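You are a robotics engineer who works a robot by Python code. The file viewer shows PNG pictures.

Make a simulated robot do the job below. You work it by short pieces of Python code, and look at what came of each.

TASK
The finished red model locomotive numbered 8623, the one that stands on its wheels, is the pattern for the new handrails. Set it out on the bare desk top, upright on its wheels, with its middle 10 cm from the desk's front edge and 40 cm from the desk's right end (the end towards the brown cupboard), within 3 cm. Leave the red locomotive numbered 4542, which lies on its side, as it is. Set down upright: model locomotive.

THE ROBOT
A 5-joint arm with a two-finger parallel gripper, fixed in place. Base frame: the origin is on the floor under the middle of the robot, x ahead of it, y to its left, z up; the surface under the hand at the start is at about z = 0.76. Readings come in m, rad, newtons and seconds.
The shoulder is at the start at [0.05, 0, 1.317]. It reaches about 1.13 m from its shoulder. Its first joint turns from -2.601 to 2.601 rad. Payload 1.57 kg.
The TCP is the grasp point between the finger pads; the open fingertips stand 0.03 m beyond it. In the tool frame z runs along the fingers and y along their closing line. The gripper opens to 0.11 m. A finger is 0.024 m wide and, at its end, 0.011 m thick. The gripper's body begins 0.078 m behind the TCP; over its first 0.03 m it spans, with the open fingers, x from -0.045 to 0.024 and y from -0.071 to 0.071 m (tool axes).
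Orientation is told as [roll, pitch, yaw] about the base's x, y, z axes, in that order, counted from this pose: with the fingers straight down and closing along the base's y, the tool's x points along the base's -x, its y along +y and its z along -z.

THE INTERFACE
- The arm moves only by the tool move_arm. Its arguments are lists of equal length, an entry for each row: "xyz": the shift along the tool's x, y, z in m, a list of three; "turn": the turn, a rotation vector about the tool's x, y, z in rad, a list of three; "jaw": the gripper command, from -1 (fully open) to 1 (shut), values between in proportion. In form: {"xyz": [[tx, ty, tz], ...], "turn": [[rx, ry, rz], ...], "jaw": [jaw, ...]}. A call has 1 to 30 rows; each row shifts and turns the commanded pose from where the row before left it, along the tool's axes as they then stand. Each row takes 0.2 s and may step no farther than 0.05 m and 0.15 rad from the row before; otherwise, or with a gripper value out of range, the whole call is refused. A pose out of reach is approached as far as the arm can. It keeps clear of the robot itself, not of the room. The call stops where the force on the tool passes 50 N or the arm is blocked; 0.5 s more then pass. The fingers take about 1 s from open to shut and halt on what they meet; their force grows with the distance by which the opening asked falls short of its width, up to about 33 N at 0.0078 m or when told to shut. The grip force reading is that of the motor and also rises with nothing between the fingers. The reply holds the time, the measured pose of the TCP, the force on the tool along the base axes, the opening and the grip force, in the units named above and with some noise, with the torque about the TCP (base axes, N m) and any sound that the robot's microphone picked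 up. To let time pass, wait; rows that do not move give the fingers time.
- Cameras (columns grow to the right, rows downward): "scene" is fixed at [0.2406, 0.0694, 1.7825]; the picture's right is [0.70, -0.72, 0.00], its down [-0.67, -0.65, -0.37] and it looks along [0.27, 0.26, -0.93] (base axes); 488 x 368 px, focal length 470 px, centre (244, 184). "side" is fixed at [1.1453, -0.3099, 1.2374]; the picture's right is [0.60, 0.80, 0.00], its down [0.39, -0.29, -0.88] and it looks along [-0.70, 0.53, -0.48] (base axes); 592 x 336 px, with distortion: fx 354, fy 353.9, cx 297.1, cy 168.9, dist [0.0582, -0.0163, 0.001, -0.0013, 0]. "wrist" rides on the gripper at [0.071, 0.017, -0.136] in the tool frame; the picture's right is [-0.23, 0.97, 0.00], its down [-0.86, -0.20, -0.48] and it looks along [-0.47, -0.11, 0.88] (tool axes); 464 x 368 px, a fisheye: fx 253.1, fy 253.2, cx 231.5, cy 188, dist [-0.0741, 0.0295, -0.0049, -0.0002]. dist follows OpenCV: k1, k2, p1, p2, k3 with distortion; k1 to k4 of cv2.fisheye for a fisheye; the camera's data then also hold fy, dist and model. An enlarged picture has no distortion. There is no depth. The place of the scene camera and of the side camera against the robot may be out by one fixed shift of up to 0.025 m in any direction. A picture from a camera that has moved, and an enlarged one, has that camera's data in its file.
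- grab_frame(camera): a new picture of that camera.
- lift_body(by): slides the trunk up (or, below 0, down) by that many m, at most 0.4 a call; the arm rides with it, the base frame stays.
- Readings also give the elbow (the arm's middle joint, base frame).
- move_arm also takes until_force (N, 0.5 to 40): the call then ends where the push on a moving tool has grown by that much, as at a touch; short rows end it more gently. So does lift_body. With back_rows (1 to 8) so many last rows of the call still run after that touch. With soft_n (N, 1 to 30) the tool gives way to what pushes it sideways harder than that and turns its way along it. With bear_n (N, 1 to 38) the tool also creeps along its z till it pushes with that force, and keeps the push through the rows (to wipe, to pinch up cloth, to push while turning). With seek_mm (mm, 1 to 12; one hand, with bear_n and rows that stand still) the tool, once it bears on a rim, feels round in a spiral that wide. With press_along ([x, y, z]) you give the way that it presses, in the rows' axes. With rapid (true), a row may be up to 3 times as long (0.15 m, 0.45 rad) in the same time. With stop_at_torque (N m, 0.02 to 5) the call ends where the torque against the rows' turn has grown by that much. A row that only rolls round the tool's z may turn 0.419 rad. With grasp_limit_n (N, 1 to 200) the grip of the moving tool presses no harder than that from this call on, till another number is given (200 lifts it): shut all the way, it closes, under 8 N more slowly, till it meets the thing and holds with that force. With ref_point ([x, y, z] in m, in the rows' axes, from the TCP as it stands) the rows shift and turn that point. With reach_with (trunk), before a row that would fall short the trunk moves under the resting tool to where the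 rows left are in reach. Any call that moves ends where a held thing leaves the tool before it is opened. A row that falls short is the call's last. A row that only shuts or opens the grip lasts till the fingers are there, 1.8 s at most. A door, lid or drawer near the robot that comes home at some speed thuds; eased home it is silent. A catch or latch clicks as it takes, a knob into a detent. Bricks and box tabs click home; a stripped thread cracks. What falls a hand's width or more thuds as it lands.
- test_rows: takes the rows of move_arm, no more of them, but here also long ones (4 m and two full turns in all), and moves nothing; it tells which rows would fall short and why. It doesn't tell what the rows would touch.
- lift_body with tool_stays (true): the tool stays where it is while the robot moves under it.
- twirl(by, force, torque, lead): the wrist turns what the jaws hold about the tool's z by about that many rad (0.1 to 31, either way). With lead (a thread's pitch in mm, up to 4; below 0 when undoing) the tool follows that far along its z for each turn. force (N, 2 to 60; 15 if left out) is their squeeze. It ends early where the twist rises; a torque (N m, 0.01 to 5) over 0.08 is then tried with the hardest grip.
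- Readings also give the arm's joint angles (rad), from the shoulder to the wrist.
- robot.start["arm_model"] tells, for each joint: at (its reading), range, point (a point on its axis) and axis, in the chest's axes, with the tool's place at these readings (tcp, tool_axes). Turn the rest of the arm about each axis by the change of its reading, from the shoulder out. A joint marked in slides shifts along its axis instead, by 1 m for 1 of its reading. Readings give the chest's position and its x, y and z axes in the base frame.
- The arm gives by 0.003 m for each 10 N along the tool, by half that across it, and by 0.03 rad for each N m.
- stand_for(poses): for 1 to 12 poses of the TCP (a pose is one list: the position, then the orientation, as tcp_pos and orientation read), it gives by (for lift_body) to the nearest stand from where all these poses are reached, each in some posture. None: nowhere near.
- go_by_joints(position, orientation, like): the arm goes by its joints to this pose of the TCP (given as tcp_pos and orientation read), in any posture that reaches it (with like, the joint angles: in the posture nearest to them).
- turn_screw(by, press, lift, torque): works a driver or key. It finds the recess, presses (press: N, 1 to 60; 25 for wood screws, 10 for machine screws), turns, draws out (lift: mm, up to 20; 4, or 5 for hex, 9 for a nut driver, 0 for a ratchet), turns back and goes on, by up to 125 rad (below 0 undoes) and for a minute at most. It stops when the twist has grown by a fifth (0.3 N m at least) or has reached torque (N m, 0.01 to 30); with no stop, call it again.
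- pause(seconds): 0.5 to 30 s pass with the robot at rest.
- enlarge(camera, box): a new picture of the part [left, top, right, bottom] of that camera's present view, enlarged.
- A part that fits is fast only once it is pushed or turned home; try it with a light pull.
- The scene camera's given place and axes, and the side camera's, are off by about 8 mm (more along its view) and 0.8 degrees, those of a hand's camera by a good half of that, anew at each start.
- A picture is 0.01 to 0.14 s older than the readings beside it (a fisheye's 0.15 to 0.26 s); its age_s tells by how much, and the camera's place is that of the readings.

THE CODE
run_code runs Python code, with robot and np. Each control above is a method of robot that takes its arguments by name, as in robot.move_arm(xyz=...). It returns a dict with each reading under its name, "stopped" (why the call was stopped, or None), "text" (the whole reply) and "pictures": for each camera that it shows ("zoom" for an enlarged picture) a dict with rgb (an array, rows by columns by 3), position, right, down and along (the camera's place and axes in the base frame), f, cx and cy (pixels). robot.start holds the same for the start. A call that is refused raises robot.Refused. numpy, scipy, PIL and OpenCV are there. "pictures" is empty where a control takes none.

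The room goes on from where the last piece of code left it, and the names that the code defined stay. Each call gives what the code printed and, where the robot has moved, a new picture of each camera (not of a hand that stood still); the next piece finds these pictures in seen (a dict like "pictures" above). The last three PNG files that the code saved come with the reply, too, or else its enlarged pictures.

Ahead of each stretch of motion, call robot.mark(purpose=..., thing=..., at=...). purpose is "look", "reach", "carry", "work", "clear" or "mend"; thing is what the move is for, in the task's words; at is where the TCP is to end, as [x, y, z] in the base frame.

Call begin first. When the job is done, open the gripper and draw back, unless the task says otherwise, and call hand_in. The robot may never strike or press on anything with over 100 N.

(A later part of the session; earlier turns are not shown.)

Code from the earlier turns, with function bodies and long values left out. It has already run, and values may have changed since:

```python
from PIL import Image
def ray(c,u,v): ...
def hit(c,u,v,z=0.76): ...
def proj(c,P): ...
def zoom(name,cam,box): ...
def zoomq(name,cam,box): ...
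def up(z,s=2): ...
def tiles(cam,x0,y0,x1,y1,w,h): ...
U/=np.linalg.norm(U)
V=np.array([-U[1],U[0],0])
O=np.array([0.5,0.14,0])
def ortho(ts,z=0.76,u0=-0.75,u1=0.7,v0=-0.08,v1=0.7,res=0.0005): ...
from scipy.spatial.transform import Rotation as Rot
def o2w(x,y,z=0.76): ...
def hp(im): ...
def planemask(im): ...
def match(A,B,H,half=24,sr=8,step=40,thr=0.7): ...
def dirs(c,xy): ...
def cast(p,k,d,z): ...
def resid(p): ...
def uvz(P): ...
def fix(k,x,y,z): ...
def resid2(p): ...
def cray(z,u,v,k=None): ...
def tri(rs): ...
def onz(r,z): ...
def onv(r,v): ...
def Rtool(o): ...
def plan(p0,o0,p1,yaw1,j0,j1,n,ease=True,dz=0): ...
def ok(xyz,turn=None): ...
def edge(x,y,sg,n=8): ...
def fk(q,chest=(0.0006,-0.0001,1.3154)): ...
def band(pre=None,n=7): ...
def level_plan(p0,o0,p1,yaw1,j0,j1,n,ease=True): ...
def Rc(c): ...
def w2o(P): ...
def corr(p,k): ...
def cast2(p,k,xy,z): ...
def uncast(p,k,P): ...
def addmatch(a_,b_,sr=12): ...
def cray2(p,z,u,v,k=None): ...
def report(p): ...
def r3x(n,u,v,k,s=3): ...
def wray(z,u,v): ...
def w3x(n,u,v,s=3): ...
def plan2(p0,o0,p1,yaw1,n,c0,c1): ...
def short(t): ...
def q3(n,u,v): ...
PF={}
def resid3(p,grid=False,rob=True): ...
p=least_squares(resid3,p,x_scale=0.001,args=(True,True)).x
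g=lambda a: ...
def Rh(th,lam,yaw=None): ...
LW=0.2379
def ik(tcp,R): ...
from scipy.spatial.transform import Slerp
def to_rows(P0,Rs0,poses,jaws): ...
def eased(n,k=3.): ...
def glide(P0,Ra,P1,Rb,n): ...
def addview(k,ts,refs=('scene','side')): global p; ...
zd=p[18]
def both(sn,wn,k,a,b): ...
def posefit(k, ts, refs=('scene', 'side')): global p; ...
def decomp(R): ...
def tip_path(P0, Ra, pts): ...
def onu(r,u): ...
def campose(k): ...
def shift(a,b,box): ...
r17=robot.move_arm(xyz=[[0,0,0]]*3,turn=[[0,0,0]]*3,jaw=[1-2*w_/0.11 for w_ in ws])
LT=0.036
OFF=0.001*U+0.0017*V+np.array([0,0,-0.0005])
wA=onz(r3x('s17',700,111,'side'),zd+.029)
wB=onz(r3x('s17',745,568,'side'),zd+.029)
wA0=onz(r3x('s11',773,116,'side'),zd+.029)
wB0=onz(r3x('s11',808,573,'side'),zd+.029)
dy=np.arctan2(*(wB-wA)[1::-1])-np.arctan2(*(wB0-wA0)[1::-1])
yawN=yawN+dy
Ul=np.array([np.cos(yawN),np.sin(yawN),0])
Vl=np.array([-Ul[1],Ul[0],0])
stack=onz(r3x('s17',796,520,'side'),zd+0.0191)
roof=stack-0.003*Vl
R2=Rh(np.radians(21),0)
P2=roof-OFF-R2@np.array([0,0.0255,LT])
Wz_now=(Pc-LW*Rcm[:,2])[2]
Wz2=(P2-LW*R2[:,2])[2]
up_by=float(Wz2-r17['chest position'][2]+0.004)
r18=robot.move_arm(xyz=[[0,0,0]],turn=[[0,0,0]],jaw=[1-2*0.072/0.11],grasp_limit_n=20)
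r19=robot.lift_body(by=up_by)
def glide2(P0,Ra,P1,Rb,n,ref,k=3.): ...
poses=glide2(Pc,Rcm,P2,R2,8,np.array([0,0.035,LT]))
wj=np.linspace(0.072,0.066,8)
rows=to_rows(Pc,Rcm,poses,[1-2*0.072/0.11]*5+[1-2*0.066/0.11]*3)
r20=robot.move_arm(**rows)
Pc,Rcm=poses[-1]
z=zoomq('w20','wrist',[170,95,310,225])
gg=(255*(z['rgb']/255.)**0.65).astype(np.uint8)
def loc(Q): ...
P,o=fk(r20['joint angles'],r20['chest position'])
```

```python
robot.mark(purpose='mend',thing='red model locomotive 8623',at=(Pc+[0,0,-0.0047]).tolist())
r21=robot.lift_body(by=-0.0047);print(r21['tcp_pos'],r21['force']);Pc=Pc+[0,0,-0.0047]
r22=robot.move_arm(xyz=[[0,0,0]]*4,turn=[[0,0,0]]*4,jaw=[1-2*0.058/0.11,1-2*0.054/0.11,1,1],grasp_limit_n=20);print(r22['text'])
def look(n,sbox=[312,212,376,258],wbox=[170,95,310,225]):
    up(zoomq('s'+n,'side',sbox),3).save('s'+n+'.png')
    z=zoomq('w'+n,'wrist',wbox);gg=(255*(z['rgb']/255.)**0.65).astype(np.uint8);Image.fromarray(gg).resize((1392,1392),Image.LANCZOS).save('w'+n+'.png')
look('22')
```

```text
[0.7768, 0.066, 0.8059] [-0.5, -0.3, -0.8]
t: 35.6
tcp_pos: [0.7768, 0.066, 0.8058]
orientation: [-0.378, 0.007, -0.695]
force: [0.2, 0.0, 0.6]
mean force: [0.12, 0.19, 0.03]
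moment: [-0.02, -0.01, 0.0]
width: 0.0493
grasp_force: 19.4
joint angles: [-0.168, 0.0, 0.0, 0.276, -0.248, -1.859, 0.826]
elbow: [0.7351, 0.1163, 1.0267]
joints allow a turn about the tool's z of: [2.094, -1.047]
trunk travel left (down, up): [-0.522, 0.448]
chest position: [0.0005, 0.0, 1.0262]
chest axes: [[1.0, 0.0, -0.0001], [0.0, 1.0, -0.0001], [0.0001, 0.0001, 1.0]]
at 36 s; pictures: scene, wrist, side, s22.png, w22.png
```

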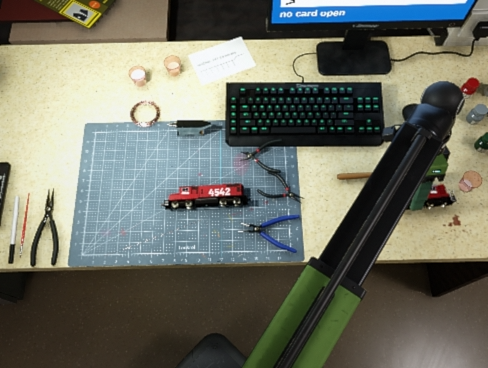

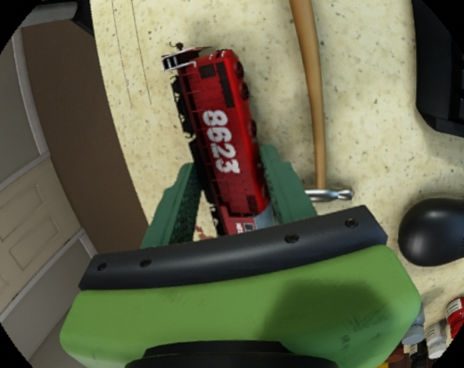

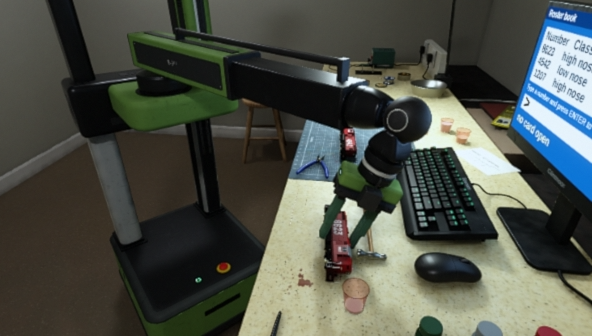

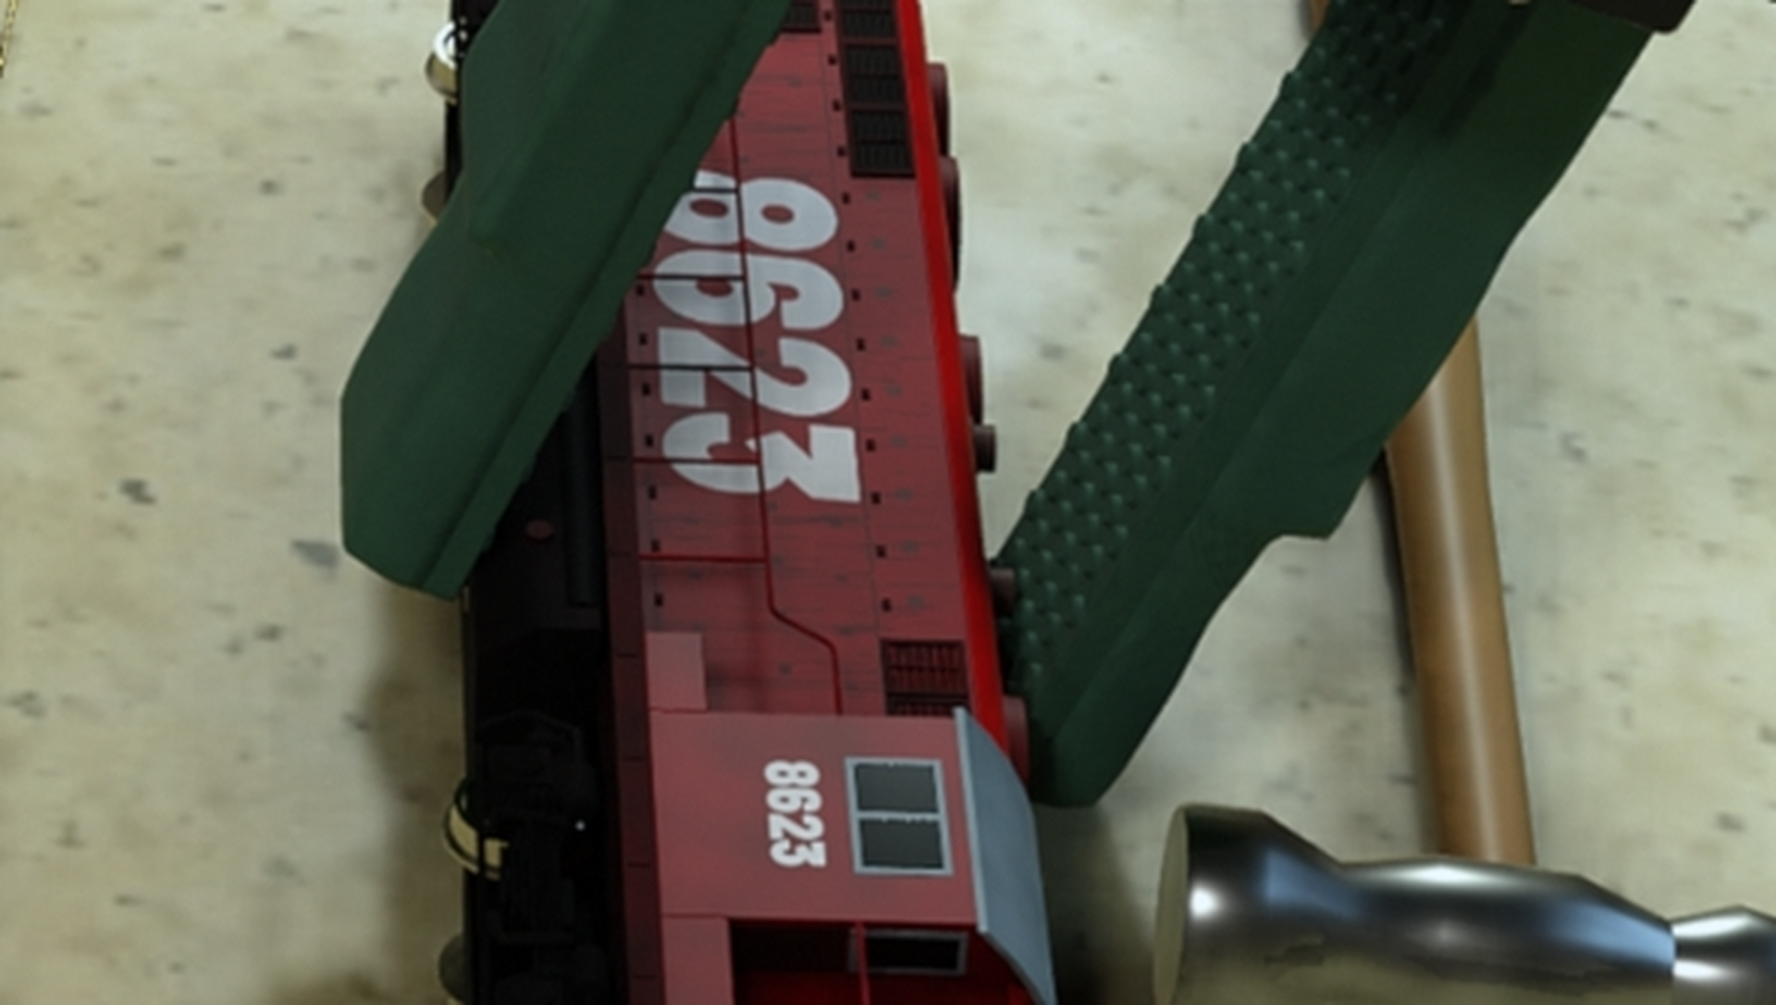

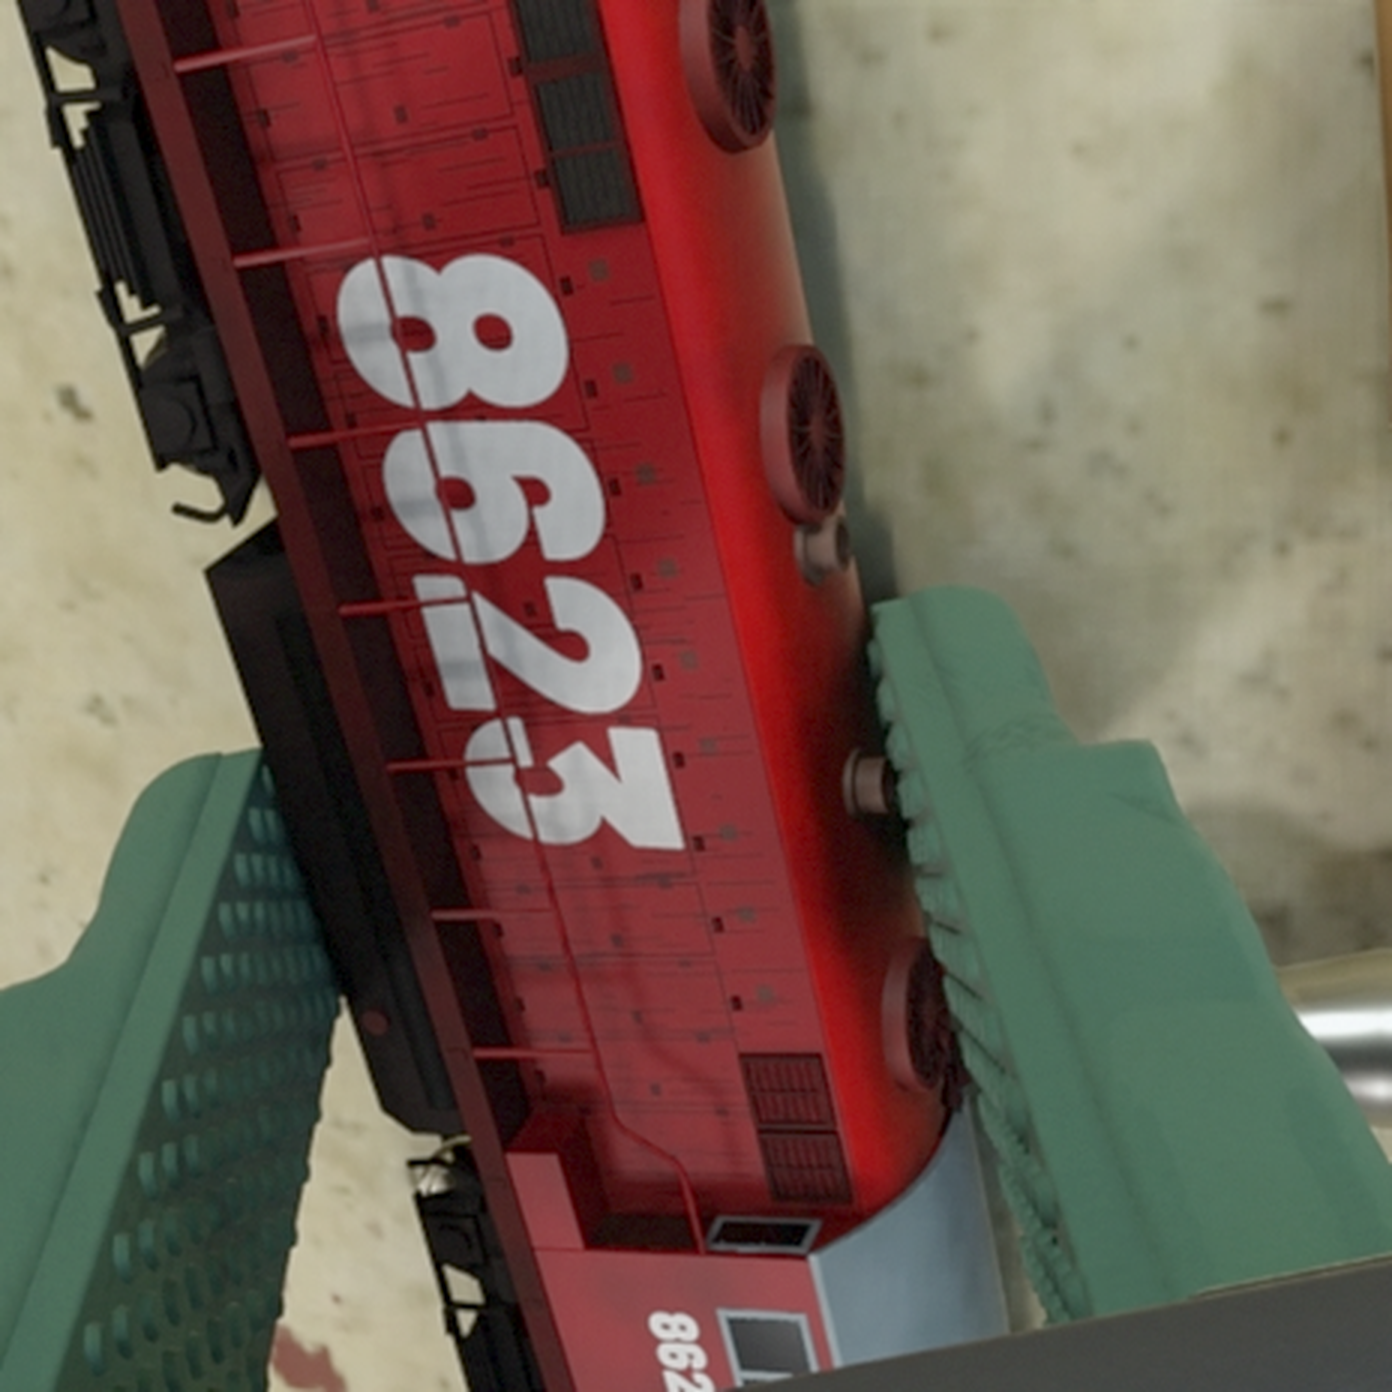

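```python
# cross-section (v from roof plane, z) in mm as it lies now -> tool frame
sec={'step far':(-45.5,0),'wheel far':(-48.8,8),'wheel near':(-48.8,27),'step near':(-45.5,35),'cab far':(-6,0.4),'roof far':(0,6.4),'roof near':(0,29.4),'com':(-25,17.7),'bottom mid':(-48.8,17.5)}
Pm,om=fk(r22['joint angles'],r22['chest position']);Rm=Rtool(om)
OFF2=OFF+0.0025*Ul-0.0028*Vl+np.array([0,0,-0.0005])
SEC={k:Rm.T@(np.r_[(roof+(v_/1000-0.0016)*Vl)[:2],zd+z_/1000]-OFF2-Pm) for k,(v_,z_) in sec.items()}
SEC['near tip out']=np.array([0,-0.0257-0.0102,LT]);SEC['far tip out']=np.array([0,0.0257+0.0102,LT]);SEC['body']=np.array([0,-0.071,-0.078])
Wz0=r22['chest position'][2]
for th in (21.7,15,10,5,0,-5,-10,-20,-30,-35,-40,-45,-48,-50,-52):
    R=Rh(np.radians(th),0);zz={k:round(1000*(Wz0+(R@(q+[0,0,LW]))[2]+OFF2[2]-zd),1) for k,q in SEC.items()}
    print(th,{k:float(zz[k]) for k in ('step far','wheel far','cab far','near tip out','far tip out','body')})
robot.mark(purpose='mend',thing='red model locomotive 8623',at=[0.70,0.045,0.805])
r23=robot.lift_body(by=0.028);print(r23['text']);Pc=Pc+[0,0,0.028]
look('23',[312,200,376,258]);print(shift('w22','w23',(380,420,690,860)),shift('w22','w23',(500,20,660,240)))
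```

```text
21.7 {'step far': 0.1, 'wheel far': 8.1, 'cab far': 0.5, 'near tip out': 30.6, 'far tip out': 4.1, 'body': 149.5}
15 {'step far': -12.3, 'wheel far': -4.8, 'cab far': -7.4, 'near tip out': 16.6, 'far tip out': -2.0, 'body': 135.8}
10 {'step far': -19.1, 'wheel far': -11.9, 'cab far': -10.7, 'near tip out': 8.3, 'far tip out': -4.1, 'body': 126.7}
5 {'step far': -23.6, 'wheel far': -16.9, 'cab far': -11.9, 'near tip out': 2.1, 'far tip out': -4.1, 'body': 118.7}
0 {'step far': -25.9, 'wheel far': -19.7, 'cab far': -11.0, 'near tip out': -2.1, 'far tip out': -2.1, 'body': 111.9}
-5 {'step far': -26.0, 'wheel far': -20.3, 'cab far': -7.9, 'near tip out': -4.1, 'far tip out': 2.1, 'body': 106.4}
-10 {'step far': -23.7, 'wheel far': -18.7, 'cab far': -2.7, 'near tip out': -4.1, 'far tip out': 8.3, 'body': 102.0}
-20 {'step far': -12.5, 'wheel far': -8.8, 'cab far': 14.0, 'near tip out': 2.2, 'far tip out': 26.7, 'body': 97.3}
-30 {'step far': 7.3, 'wheel far': 9.7, 'cab far': 38.5, 'near tip out': 16.7, 'far tip out': 52.6, 'body': 97.9}
-35 {'step far': 20.3, 'wheel far': 21.9, 'cab far': 53.5, 'near tip out': 26.9, 'far tip out': 68.1, 'body': 100.1}
-40 {'step far': 35.1, 'wheel far': 36.0, 'cab far': 70.1, 'near tip out': 38.9, 'far tip out': 85.1, 'body': 103.7}
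-45 {'step far': 51.8, 'wheel far': 52.0, 'cab far': 88.3, 'near tip out': 52.8, 'far tip out': 103.6, 'body': 108.6}
-48 {'step far': 62.7, 'wheel far': 62.4, 'cab far': 99.8, 'near tip out': 61.9, 'far tip out': 115.2, 'body': 112.1}
-50 {'step far': 70.2, 'wheel far': 69.6, 'cab far': 107.8, 'near tip out': 68.3, 'far tip out': 123.3, 'body': 114.7}
-52 {'step far': 78.0, 'wheel far': 77.1, 'cab far': 116.0, 'near tip out': 74.9, 'far tip out': 131.5, 'body': 117.5}
t: 36.6
tcp_pos: [0.7769, 0.0658, 0.8324]
orientation: [-0.374, 0.007, -0.695]
force: [-0.4, -0.4, -3.2]
moment: [0.03, -0.03, 0.02]
width: 0.0493
grasp_force: 19.4
joint angles: [-0.166, 0.0, 0.0, 0.276, -0.246, -1.857, 0.826]
elbow: [0.7331, 0.1148, 1.0537]
trunk travel left (down, up): [-0.55, 0.42]
chest position: [0.0005, 0.0004, 1.0549]
chest axes: [[1.0, 0.0, -0.0002], [0.0, 1.0, 0.0], [0.0002, 0.0, 1.0]]
(np.float64(-0.01260561402887106), np.float64(0.06979509070515633), np.float32(0.9992949)) (np.float64(-0.05228135548532009), np.float64(0.05235024355351925), np.float32(0.99532884))
at 37 s; pictures: scene, wrist, side, s23.png, w23.png
```

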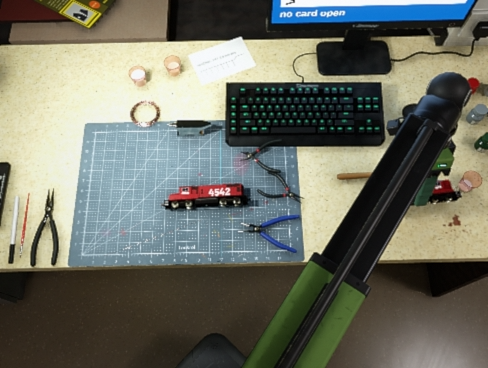

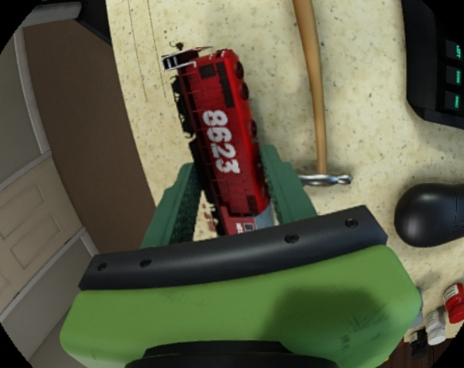

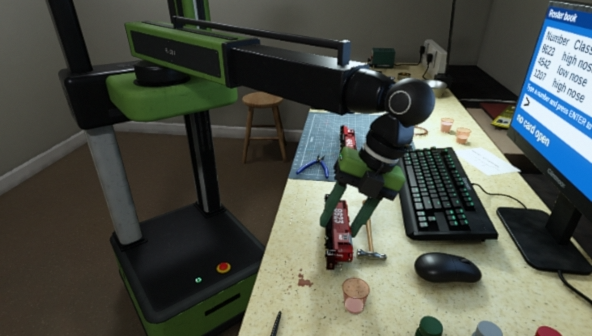

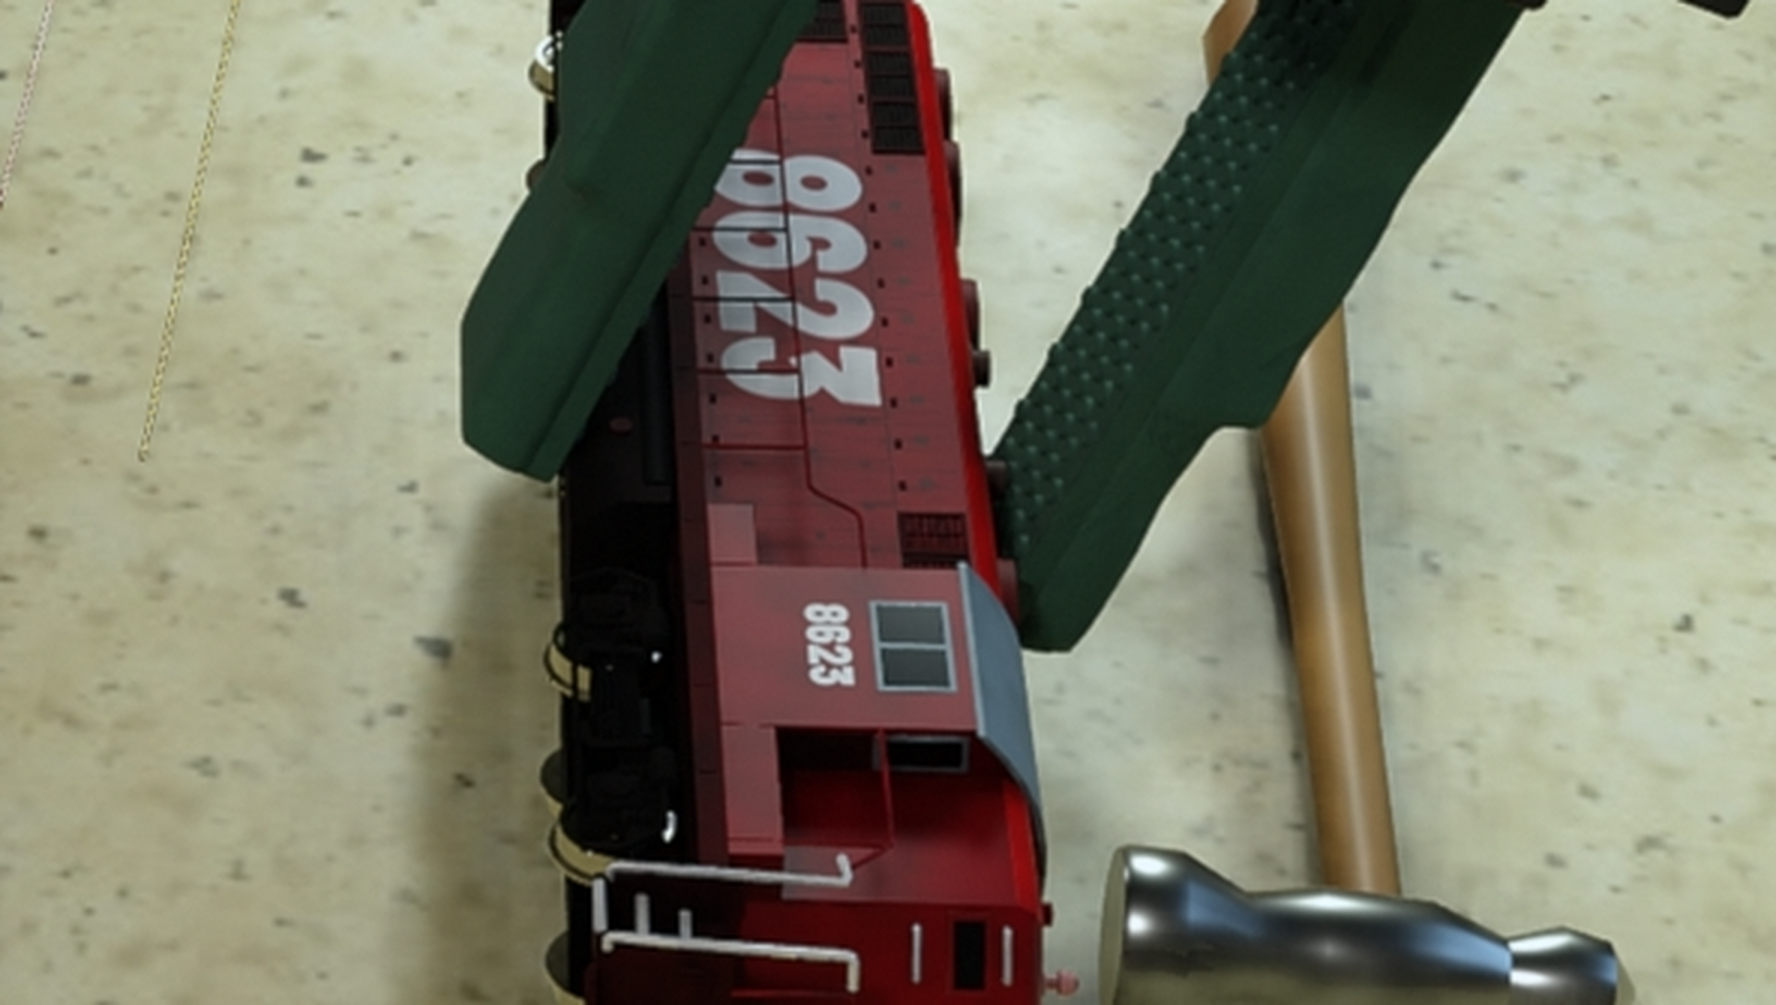

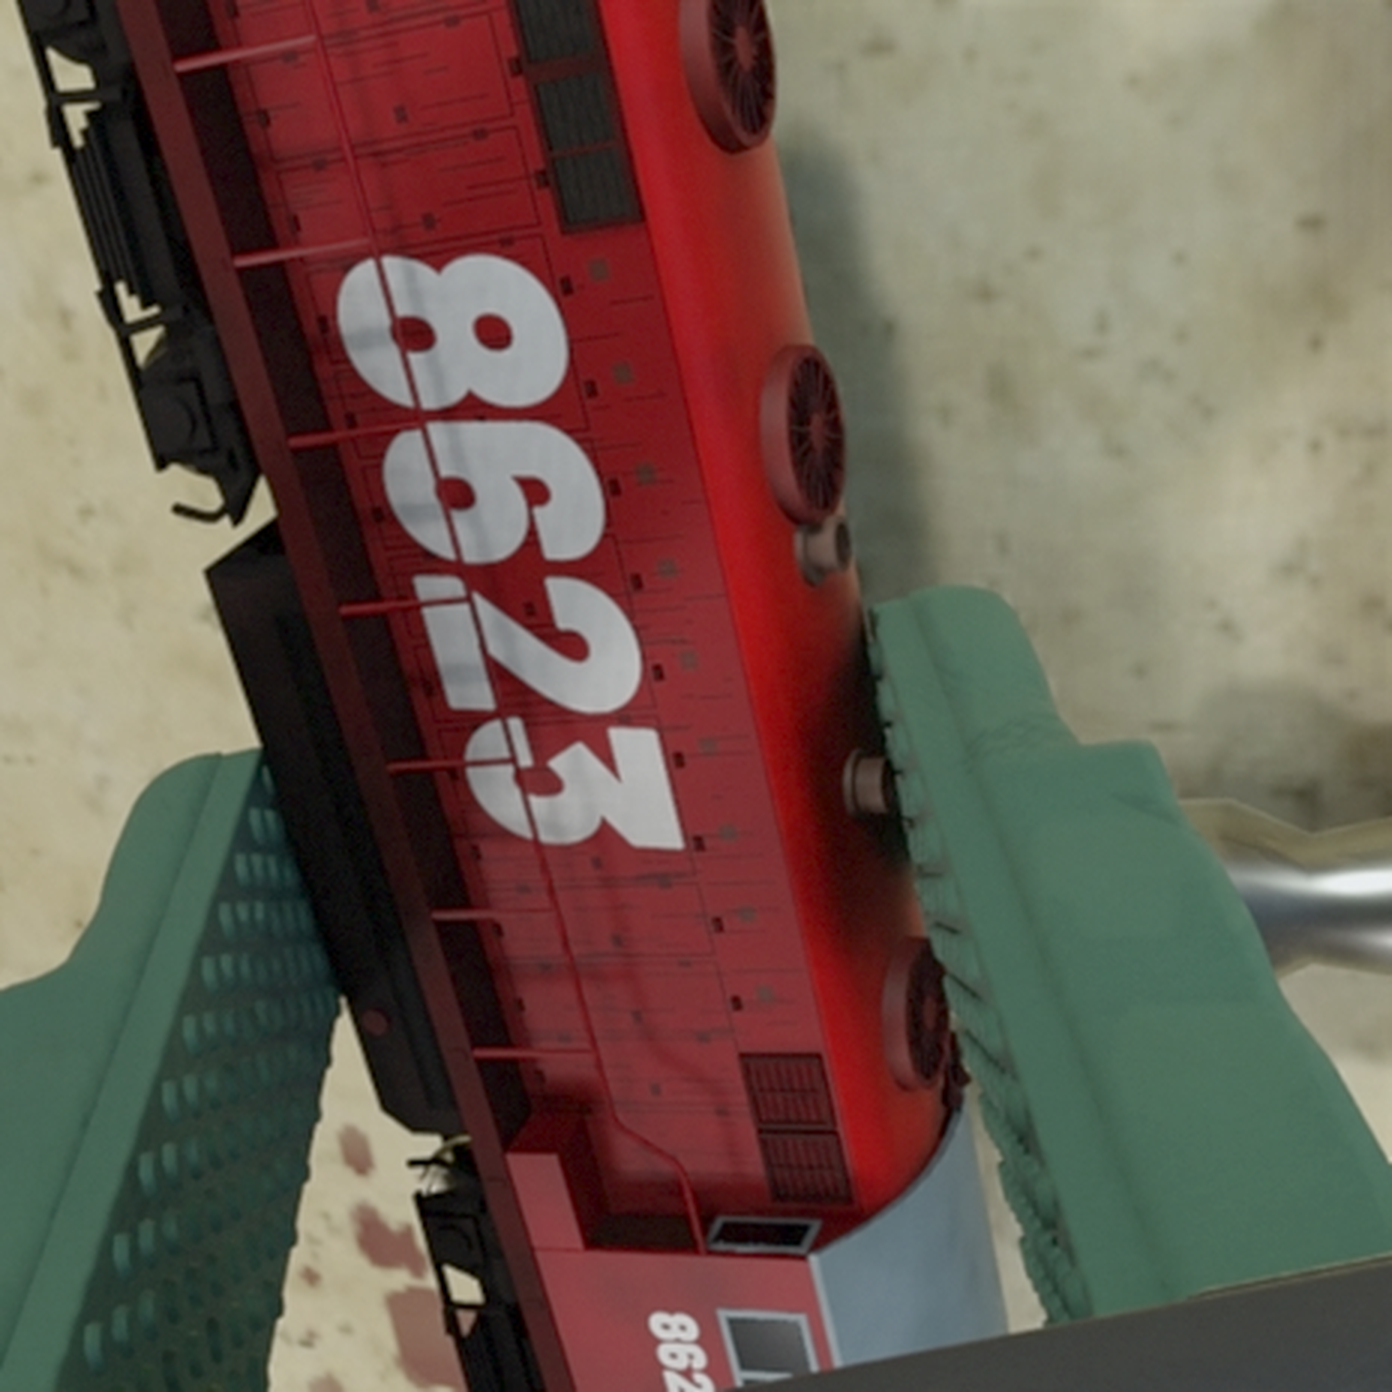

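```python
corner=cast2(p,'wrist',np.array([1801,930])*1.5,zd)[0]
e1=cast2(p,'side',np.array([100,933])*1.5,zd)[0];e2=cast2(p,'side',np.array([1500,937])*1.5,zd)[0]
Ud=(e2-e1)/np.linalg.norm(e2-e1);Vd=np.array([-Ud[1],Ud[0],0])
endp=onz(r3x('d6',230,507,'w8',2),zd);print('end by 2nd view',(endp-corner)@Ud,'edge',(corner-e2)@Vd)
goal=corner-0.40*Ud+0.10*Vd;print(uvz(goal))
def pose_for(th,ref,where,Wz):
    R=Rh(np.radians(th),0);P=where-OFF2-R@ref;P[2]=Wz+LW*R[2,2];return P,R
piv=goal+0.012*Vl
print(ik(*pose_for(-48,SEC['wheel far'],piv,0.964)))
robot.mark(purpose='mend',thing='red model locomotive 8623',at=pose_for(-48,SEC['wheel far'],piv,0.964)[0].tolist())
r24=robot.lift_body(by=0.004);print(r24['chest position'],r24['stopped']);Pc=Pc+[0,0,0.004]
Wz=(Pc-LW*Rcm[:,2])[2];print(Wz)
P3,R3=pose_for(-30,SEC['wheel far'],piv,Wz)
poses=glide2(Pc,Rcm,P3,R3,22,SEC['com'],4.)
print([round(1000*(min((P+OFF2+R@q)[2] for q in SEC.values())-zd),1) for P,R in poses])
rows=to_rows(Pc,Rcm,poses,[1]*22);tx=robot.test_rows(**rows)['text'];print(tx)
if tx.startswith('every'):
    r25=robot.move_arm(**rows);print(r25['text']);Pc,Rcm=poses[-1];print(Pc,decomp(Rtool(r25['orientation'])))
    look('25',[280,175,360,250]);print(shift('w22','w25',(380,420,690,860)),shift('w22','w25',(500,20,660,240)))
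```

```text
end by 2nd view 0.0004933255795124143 edge 0.0009220904669659871
[0.2088 0.0949 0.7534]
{'ext': np.float64(0.028), 'q6': np.float64(-1.176), 'Wz': np.float64(0.964), 'Wuv': array([ 0.2223, -0.0951])}
[0.0004, -0.0004, 1.0595] None
1.0583231486378184
[np.float64(29.4), np.float64(26.7), np.float64(23.1), np.float64(18.7), np.float64(15.0), np.float64(11.9), np.float64(9.4), np.float64(7.6), np.float64(6.4), np.float64(5.9), np.float64(6.1), np.float64(6.9), np.float64(8.3), np.float64(10.4), np.float64(13.1), np.float64(16.5), np.float64(20.5), np.float64(25.2), np.float64(30.4), np.float64(34.7), np.float64(37.8), np.float64(39.4)]
would fall short: row 16 (row 16: the arm can't take that pose from this posture; short by 0.007 m and 0.052 rad; no clear posture reaches the last pose from here; with reach_with the robot looks for a place from which the rows are in reach)
at 37 s; pictures: scene, wrist, side
```

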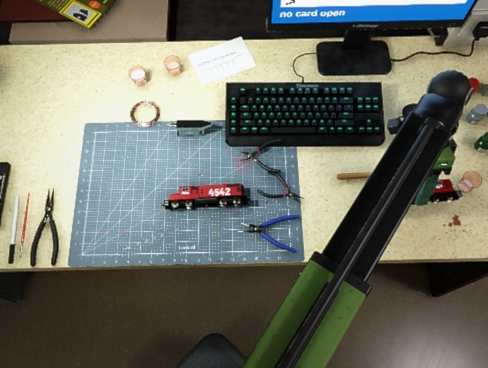

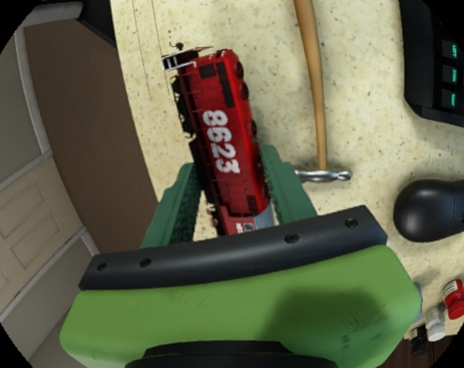

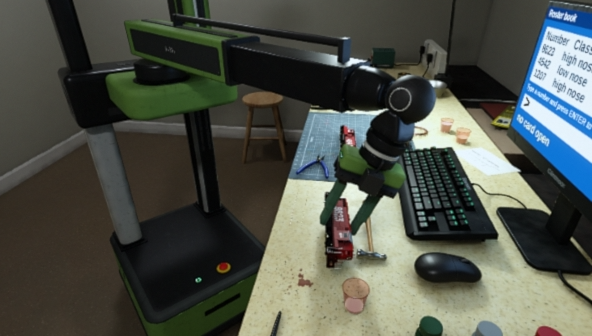

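```python
def offs(poses,dz): return [(P+[0,0,dz*min(1,(i+1)/3)],R) for i,(P,R) in enumerate(poses)]
for dz in np.arange(-0.001,0.0041,0.0005):
    out=[]
    for n in (18,20,22):
        ps=offs(glide2(Pc,Rcm,P3,R3,n,SEC['com'],4.),dz);out.append(short(robot.test_rows(**to_rows(Pc,Rcm,ps,[1]*n))['text']))
    print(round(dz,4),out)
def bandz():
    out=[]
    for sg in (1,-1):
        lo,hi=0,0.0128
        for _ in range(7):
            m=(lo+hi)/2
            if ok([(Rcm.T@np.array([0,0,sg*m])).tolist()]): lo=m
            else: hi=m
        out.append(sg*lo)
    return out
print(bandz())
```

```text
-0.001 ['ok', 'ok', 'ok']
-0.0005 ['16', '16', 'ok']
0.0 ['16', '16', '16']
0.0005 ['14', '14, 17', '14, 18']
0.001 ['13, 16', '13, 16, 19', '13, 16, 19']
0.0015 ['11, 13, 15, 17', '12, 14, 16, 18', '11, 14, 16, 18, 20']
0.002 ['8, 11, 13, 14, 15, 16, 18', '8, 11, 13, 14, 15, 16, 17, 18', '8, 12, 14, 16, 18, 19, 21']
0.0025 ['4, 7, 9, 10, 11, 12, 13, 14, 15, 16, 17', '7, 9, 11, 12, 13, 14, 15, 16, 17, 18, 19', '4, 8, 10, 12, 13, 14, 15, 16, 17, 18, 19, 20, 21']
0.003 ['7, 9, 10, 11, 12, 13, 14, 15, 16, 17', '7, 9, 11, 12, 13, 14, 15, 16, 17, 18, 19', '8, 11, 13, 14, 15, 16, 17, 18, 19, 20, 21']
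0.0035 ['6, 8, 10, 11, 12, 13, 14, 15, 16, 17', '7, 9, 11, 12, 13, 14, 15, 16, 17, 18, 19', '8, 11, 13, 14, 16, 17, 18, 19, 21']
0.004 ['6, 8, 10, 11, 12, 13, 14, 15, 16, 17', '7, 9, 11, 12, 13, 14, 15, 16, 17, 18, 19', '10, 12, 13, 14, 15, 16, 17, 18, 19, 20, 21']
[0.0029000000000000002, -0.0033]
at 37 s; pictures: scene, wrist, side
```

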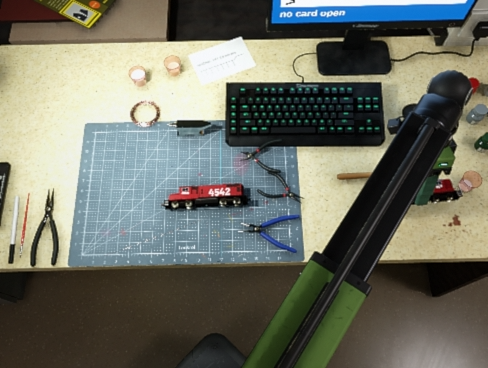

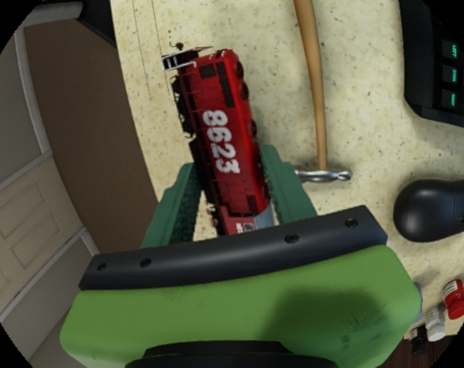

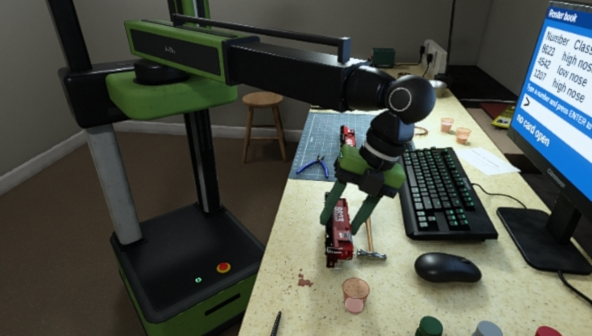

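```python
Rg=Rtool([-0.378,0.007,-0.695])   # hand when the locomotive lay flat
def pose_for(psi,ref,where,Wz):
    R=Rot.from_rotvec(np.radians(psi)*Ul).as_matrix()@Rg;P=where-OFF2-R@ref;P[2]=Wz+LW*R[2,2];return P,R
print(r24['orientation'],r24['tcp_pos'])
def robust(psi,n,where,r_,k=4.):
    best=None
    for da in (-0.004,-0.002,0,0.002,0.004):
        Ra=Rot.from_rotvec(da*Ul).as_matrix()@Rtool(r_['orientation']);P0=np.array(r_['tcp_pos']);Wz=(P0-LW*Ra[:,2])[2]
        ps=glide2(P0,Ra,*pose_for(psi,SEC['wheel far'],where,Wz),n,SEC['com'],k)
        o_=[short(robot.test_rows(**to_rows(P0,Ra,offs(ps,dz),[1]*n))['text']) for dz in (-0.0012,-0.0006,0,0.0006,0.0012)]
        sc=sum(x=='ok' for x in o_)+2*(o_[2]=='ok')-abs(da)*100;print(da,o_)
        if best is None or sc>best[0]: best=(sc,to_rows(P0,Ra,ps,[1]*n),ps,o_[2])
    return best
sc,rows,poses,st=robust(52,20,piv,r24)
if st=='ok':
    robot.mark(purpose='mend',thing='red model locomotive 8623',at=poses[-1][0].tolist())
    r25=robot.move_arm(**rows);print(r25['text']);Pc,Rcm=poses[-1];print(Pc,decomp(Rtool(r25['orientation'])))
    look('25',[280,175,360,250]);print(shift('w22','w25',(380,420,690,860)),shift('w22','w25',(500,20,660,240)))
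```

```text
[-0.374, 0.007, -0.695] [0.7771, 0.066, 0.8381]
-0.004 ['ok', 'ok', 'ok', 'ok', 'ok']
-0.002 ['ok', 'ok', 'ok', 'ok', 'ok']
0 ['ok', 'ok', 'ok', 'ok', 'ok']
0.002 ['ok', 'ok', 'ok', 'ok', '16']
0.004 ['ok', 'ok', 'ok', '16', '14, 18']
t: 41.7
tcp_pos: [0.7168, 0.065, 0.8535]
orientation: [0.527, 0.002, -0.686]
force: [0.6, 0.9, -3.9]
moment: [-0.04, 0.04, 0.0]
width: 0.0493
grasp_force: 18.8
joint angles: [0.047, 0.0, 0.0, 0.072, 0.436, -1.265, 0.571]
elbow: [0.5427, -0.0236, 1.0588]
joints allow a turn about the tool's z of: [2.443, -3.491]
trunk travel left (down, up): [-0.554, 0.416]
chest position: [0.0003, -0.0004, 1.059]
chest axes: [[1.0, 0.0, -0.0001], [0.0, 1.0, 0.0], [0.0001, 0.0, 1.0]]
[0.7162 0.0645 0.8542] [ 0.5473 30.1948  0.1326]
(np.float64(-0.527439683675766), np.float64(-0.16469858586788177), np.float32(0.9796056)) (np.float64(-1.4525156021118164), np.float64(0.8581404983997345), np.float32(0.92905927))
at 42 s; pictures: scene, wrist, side, s25.png, w25.png
```

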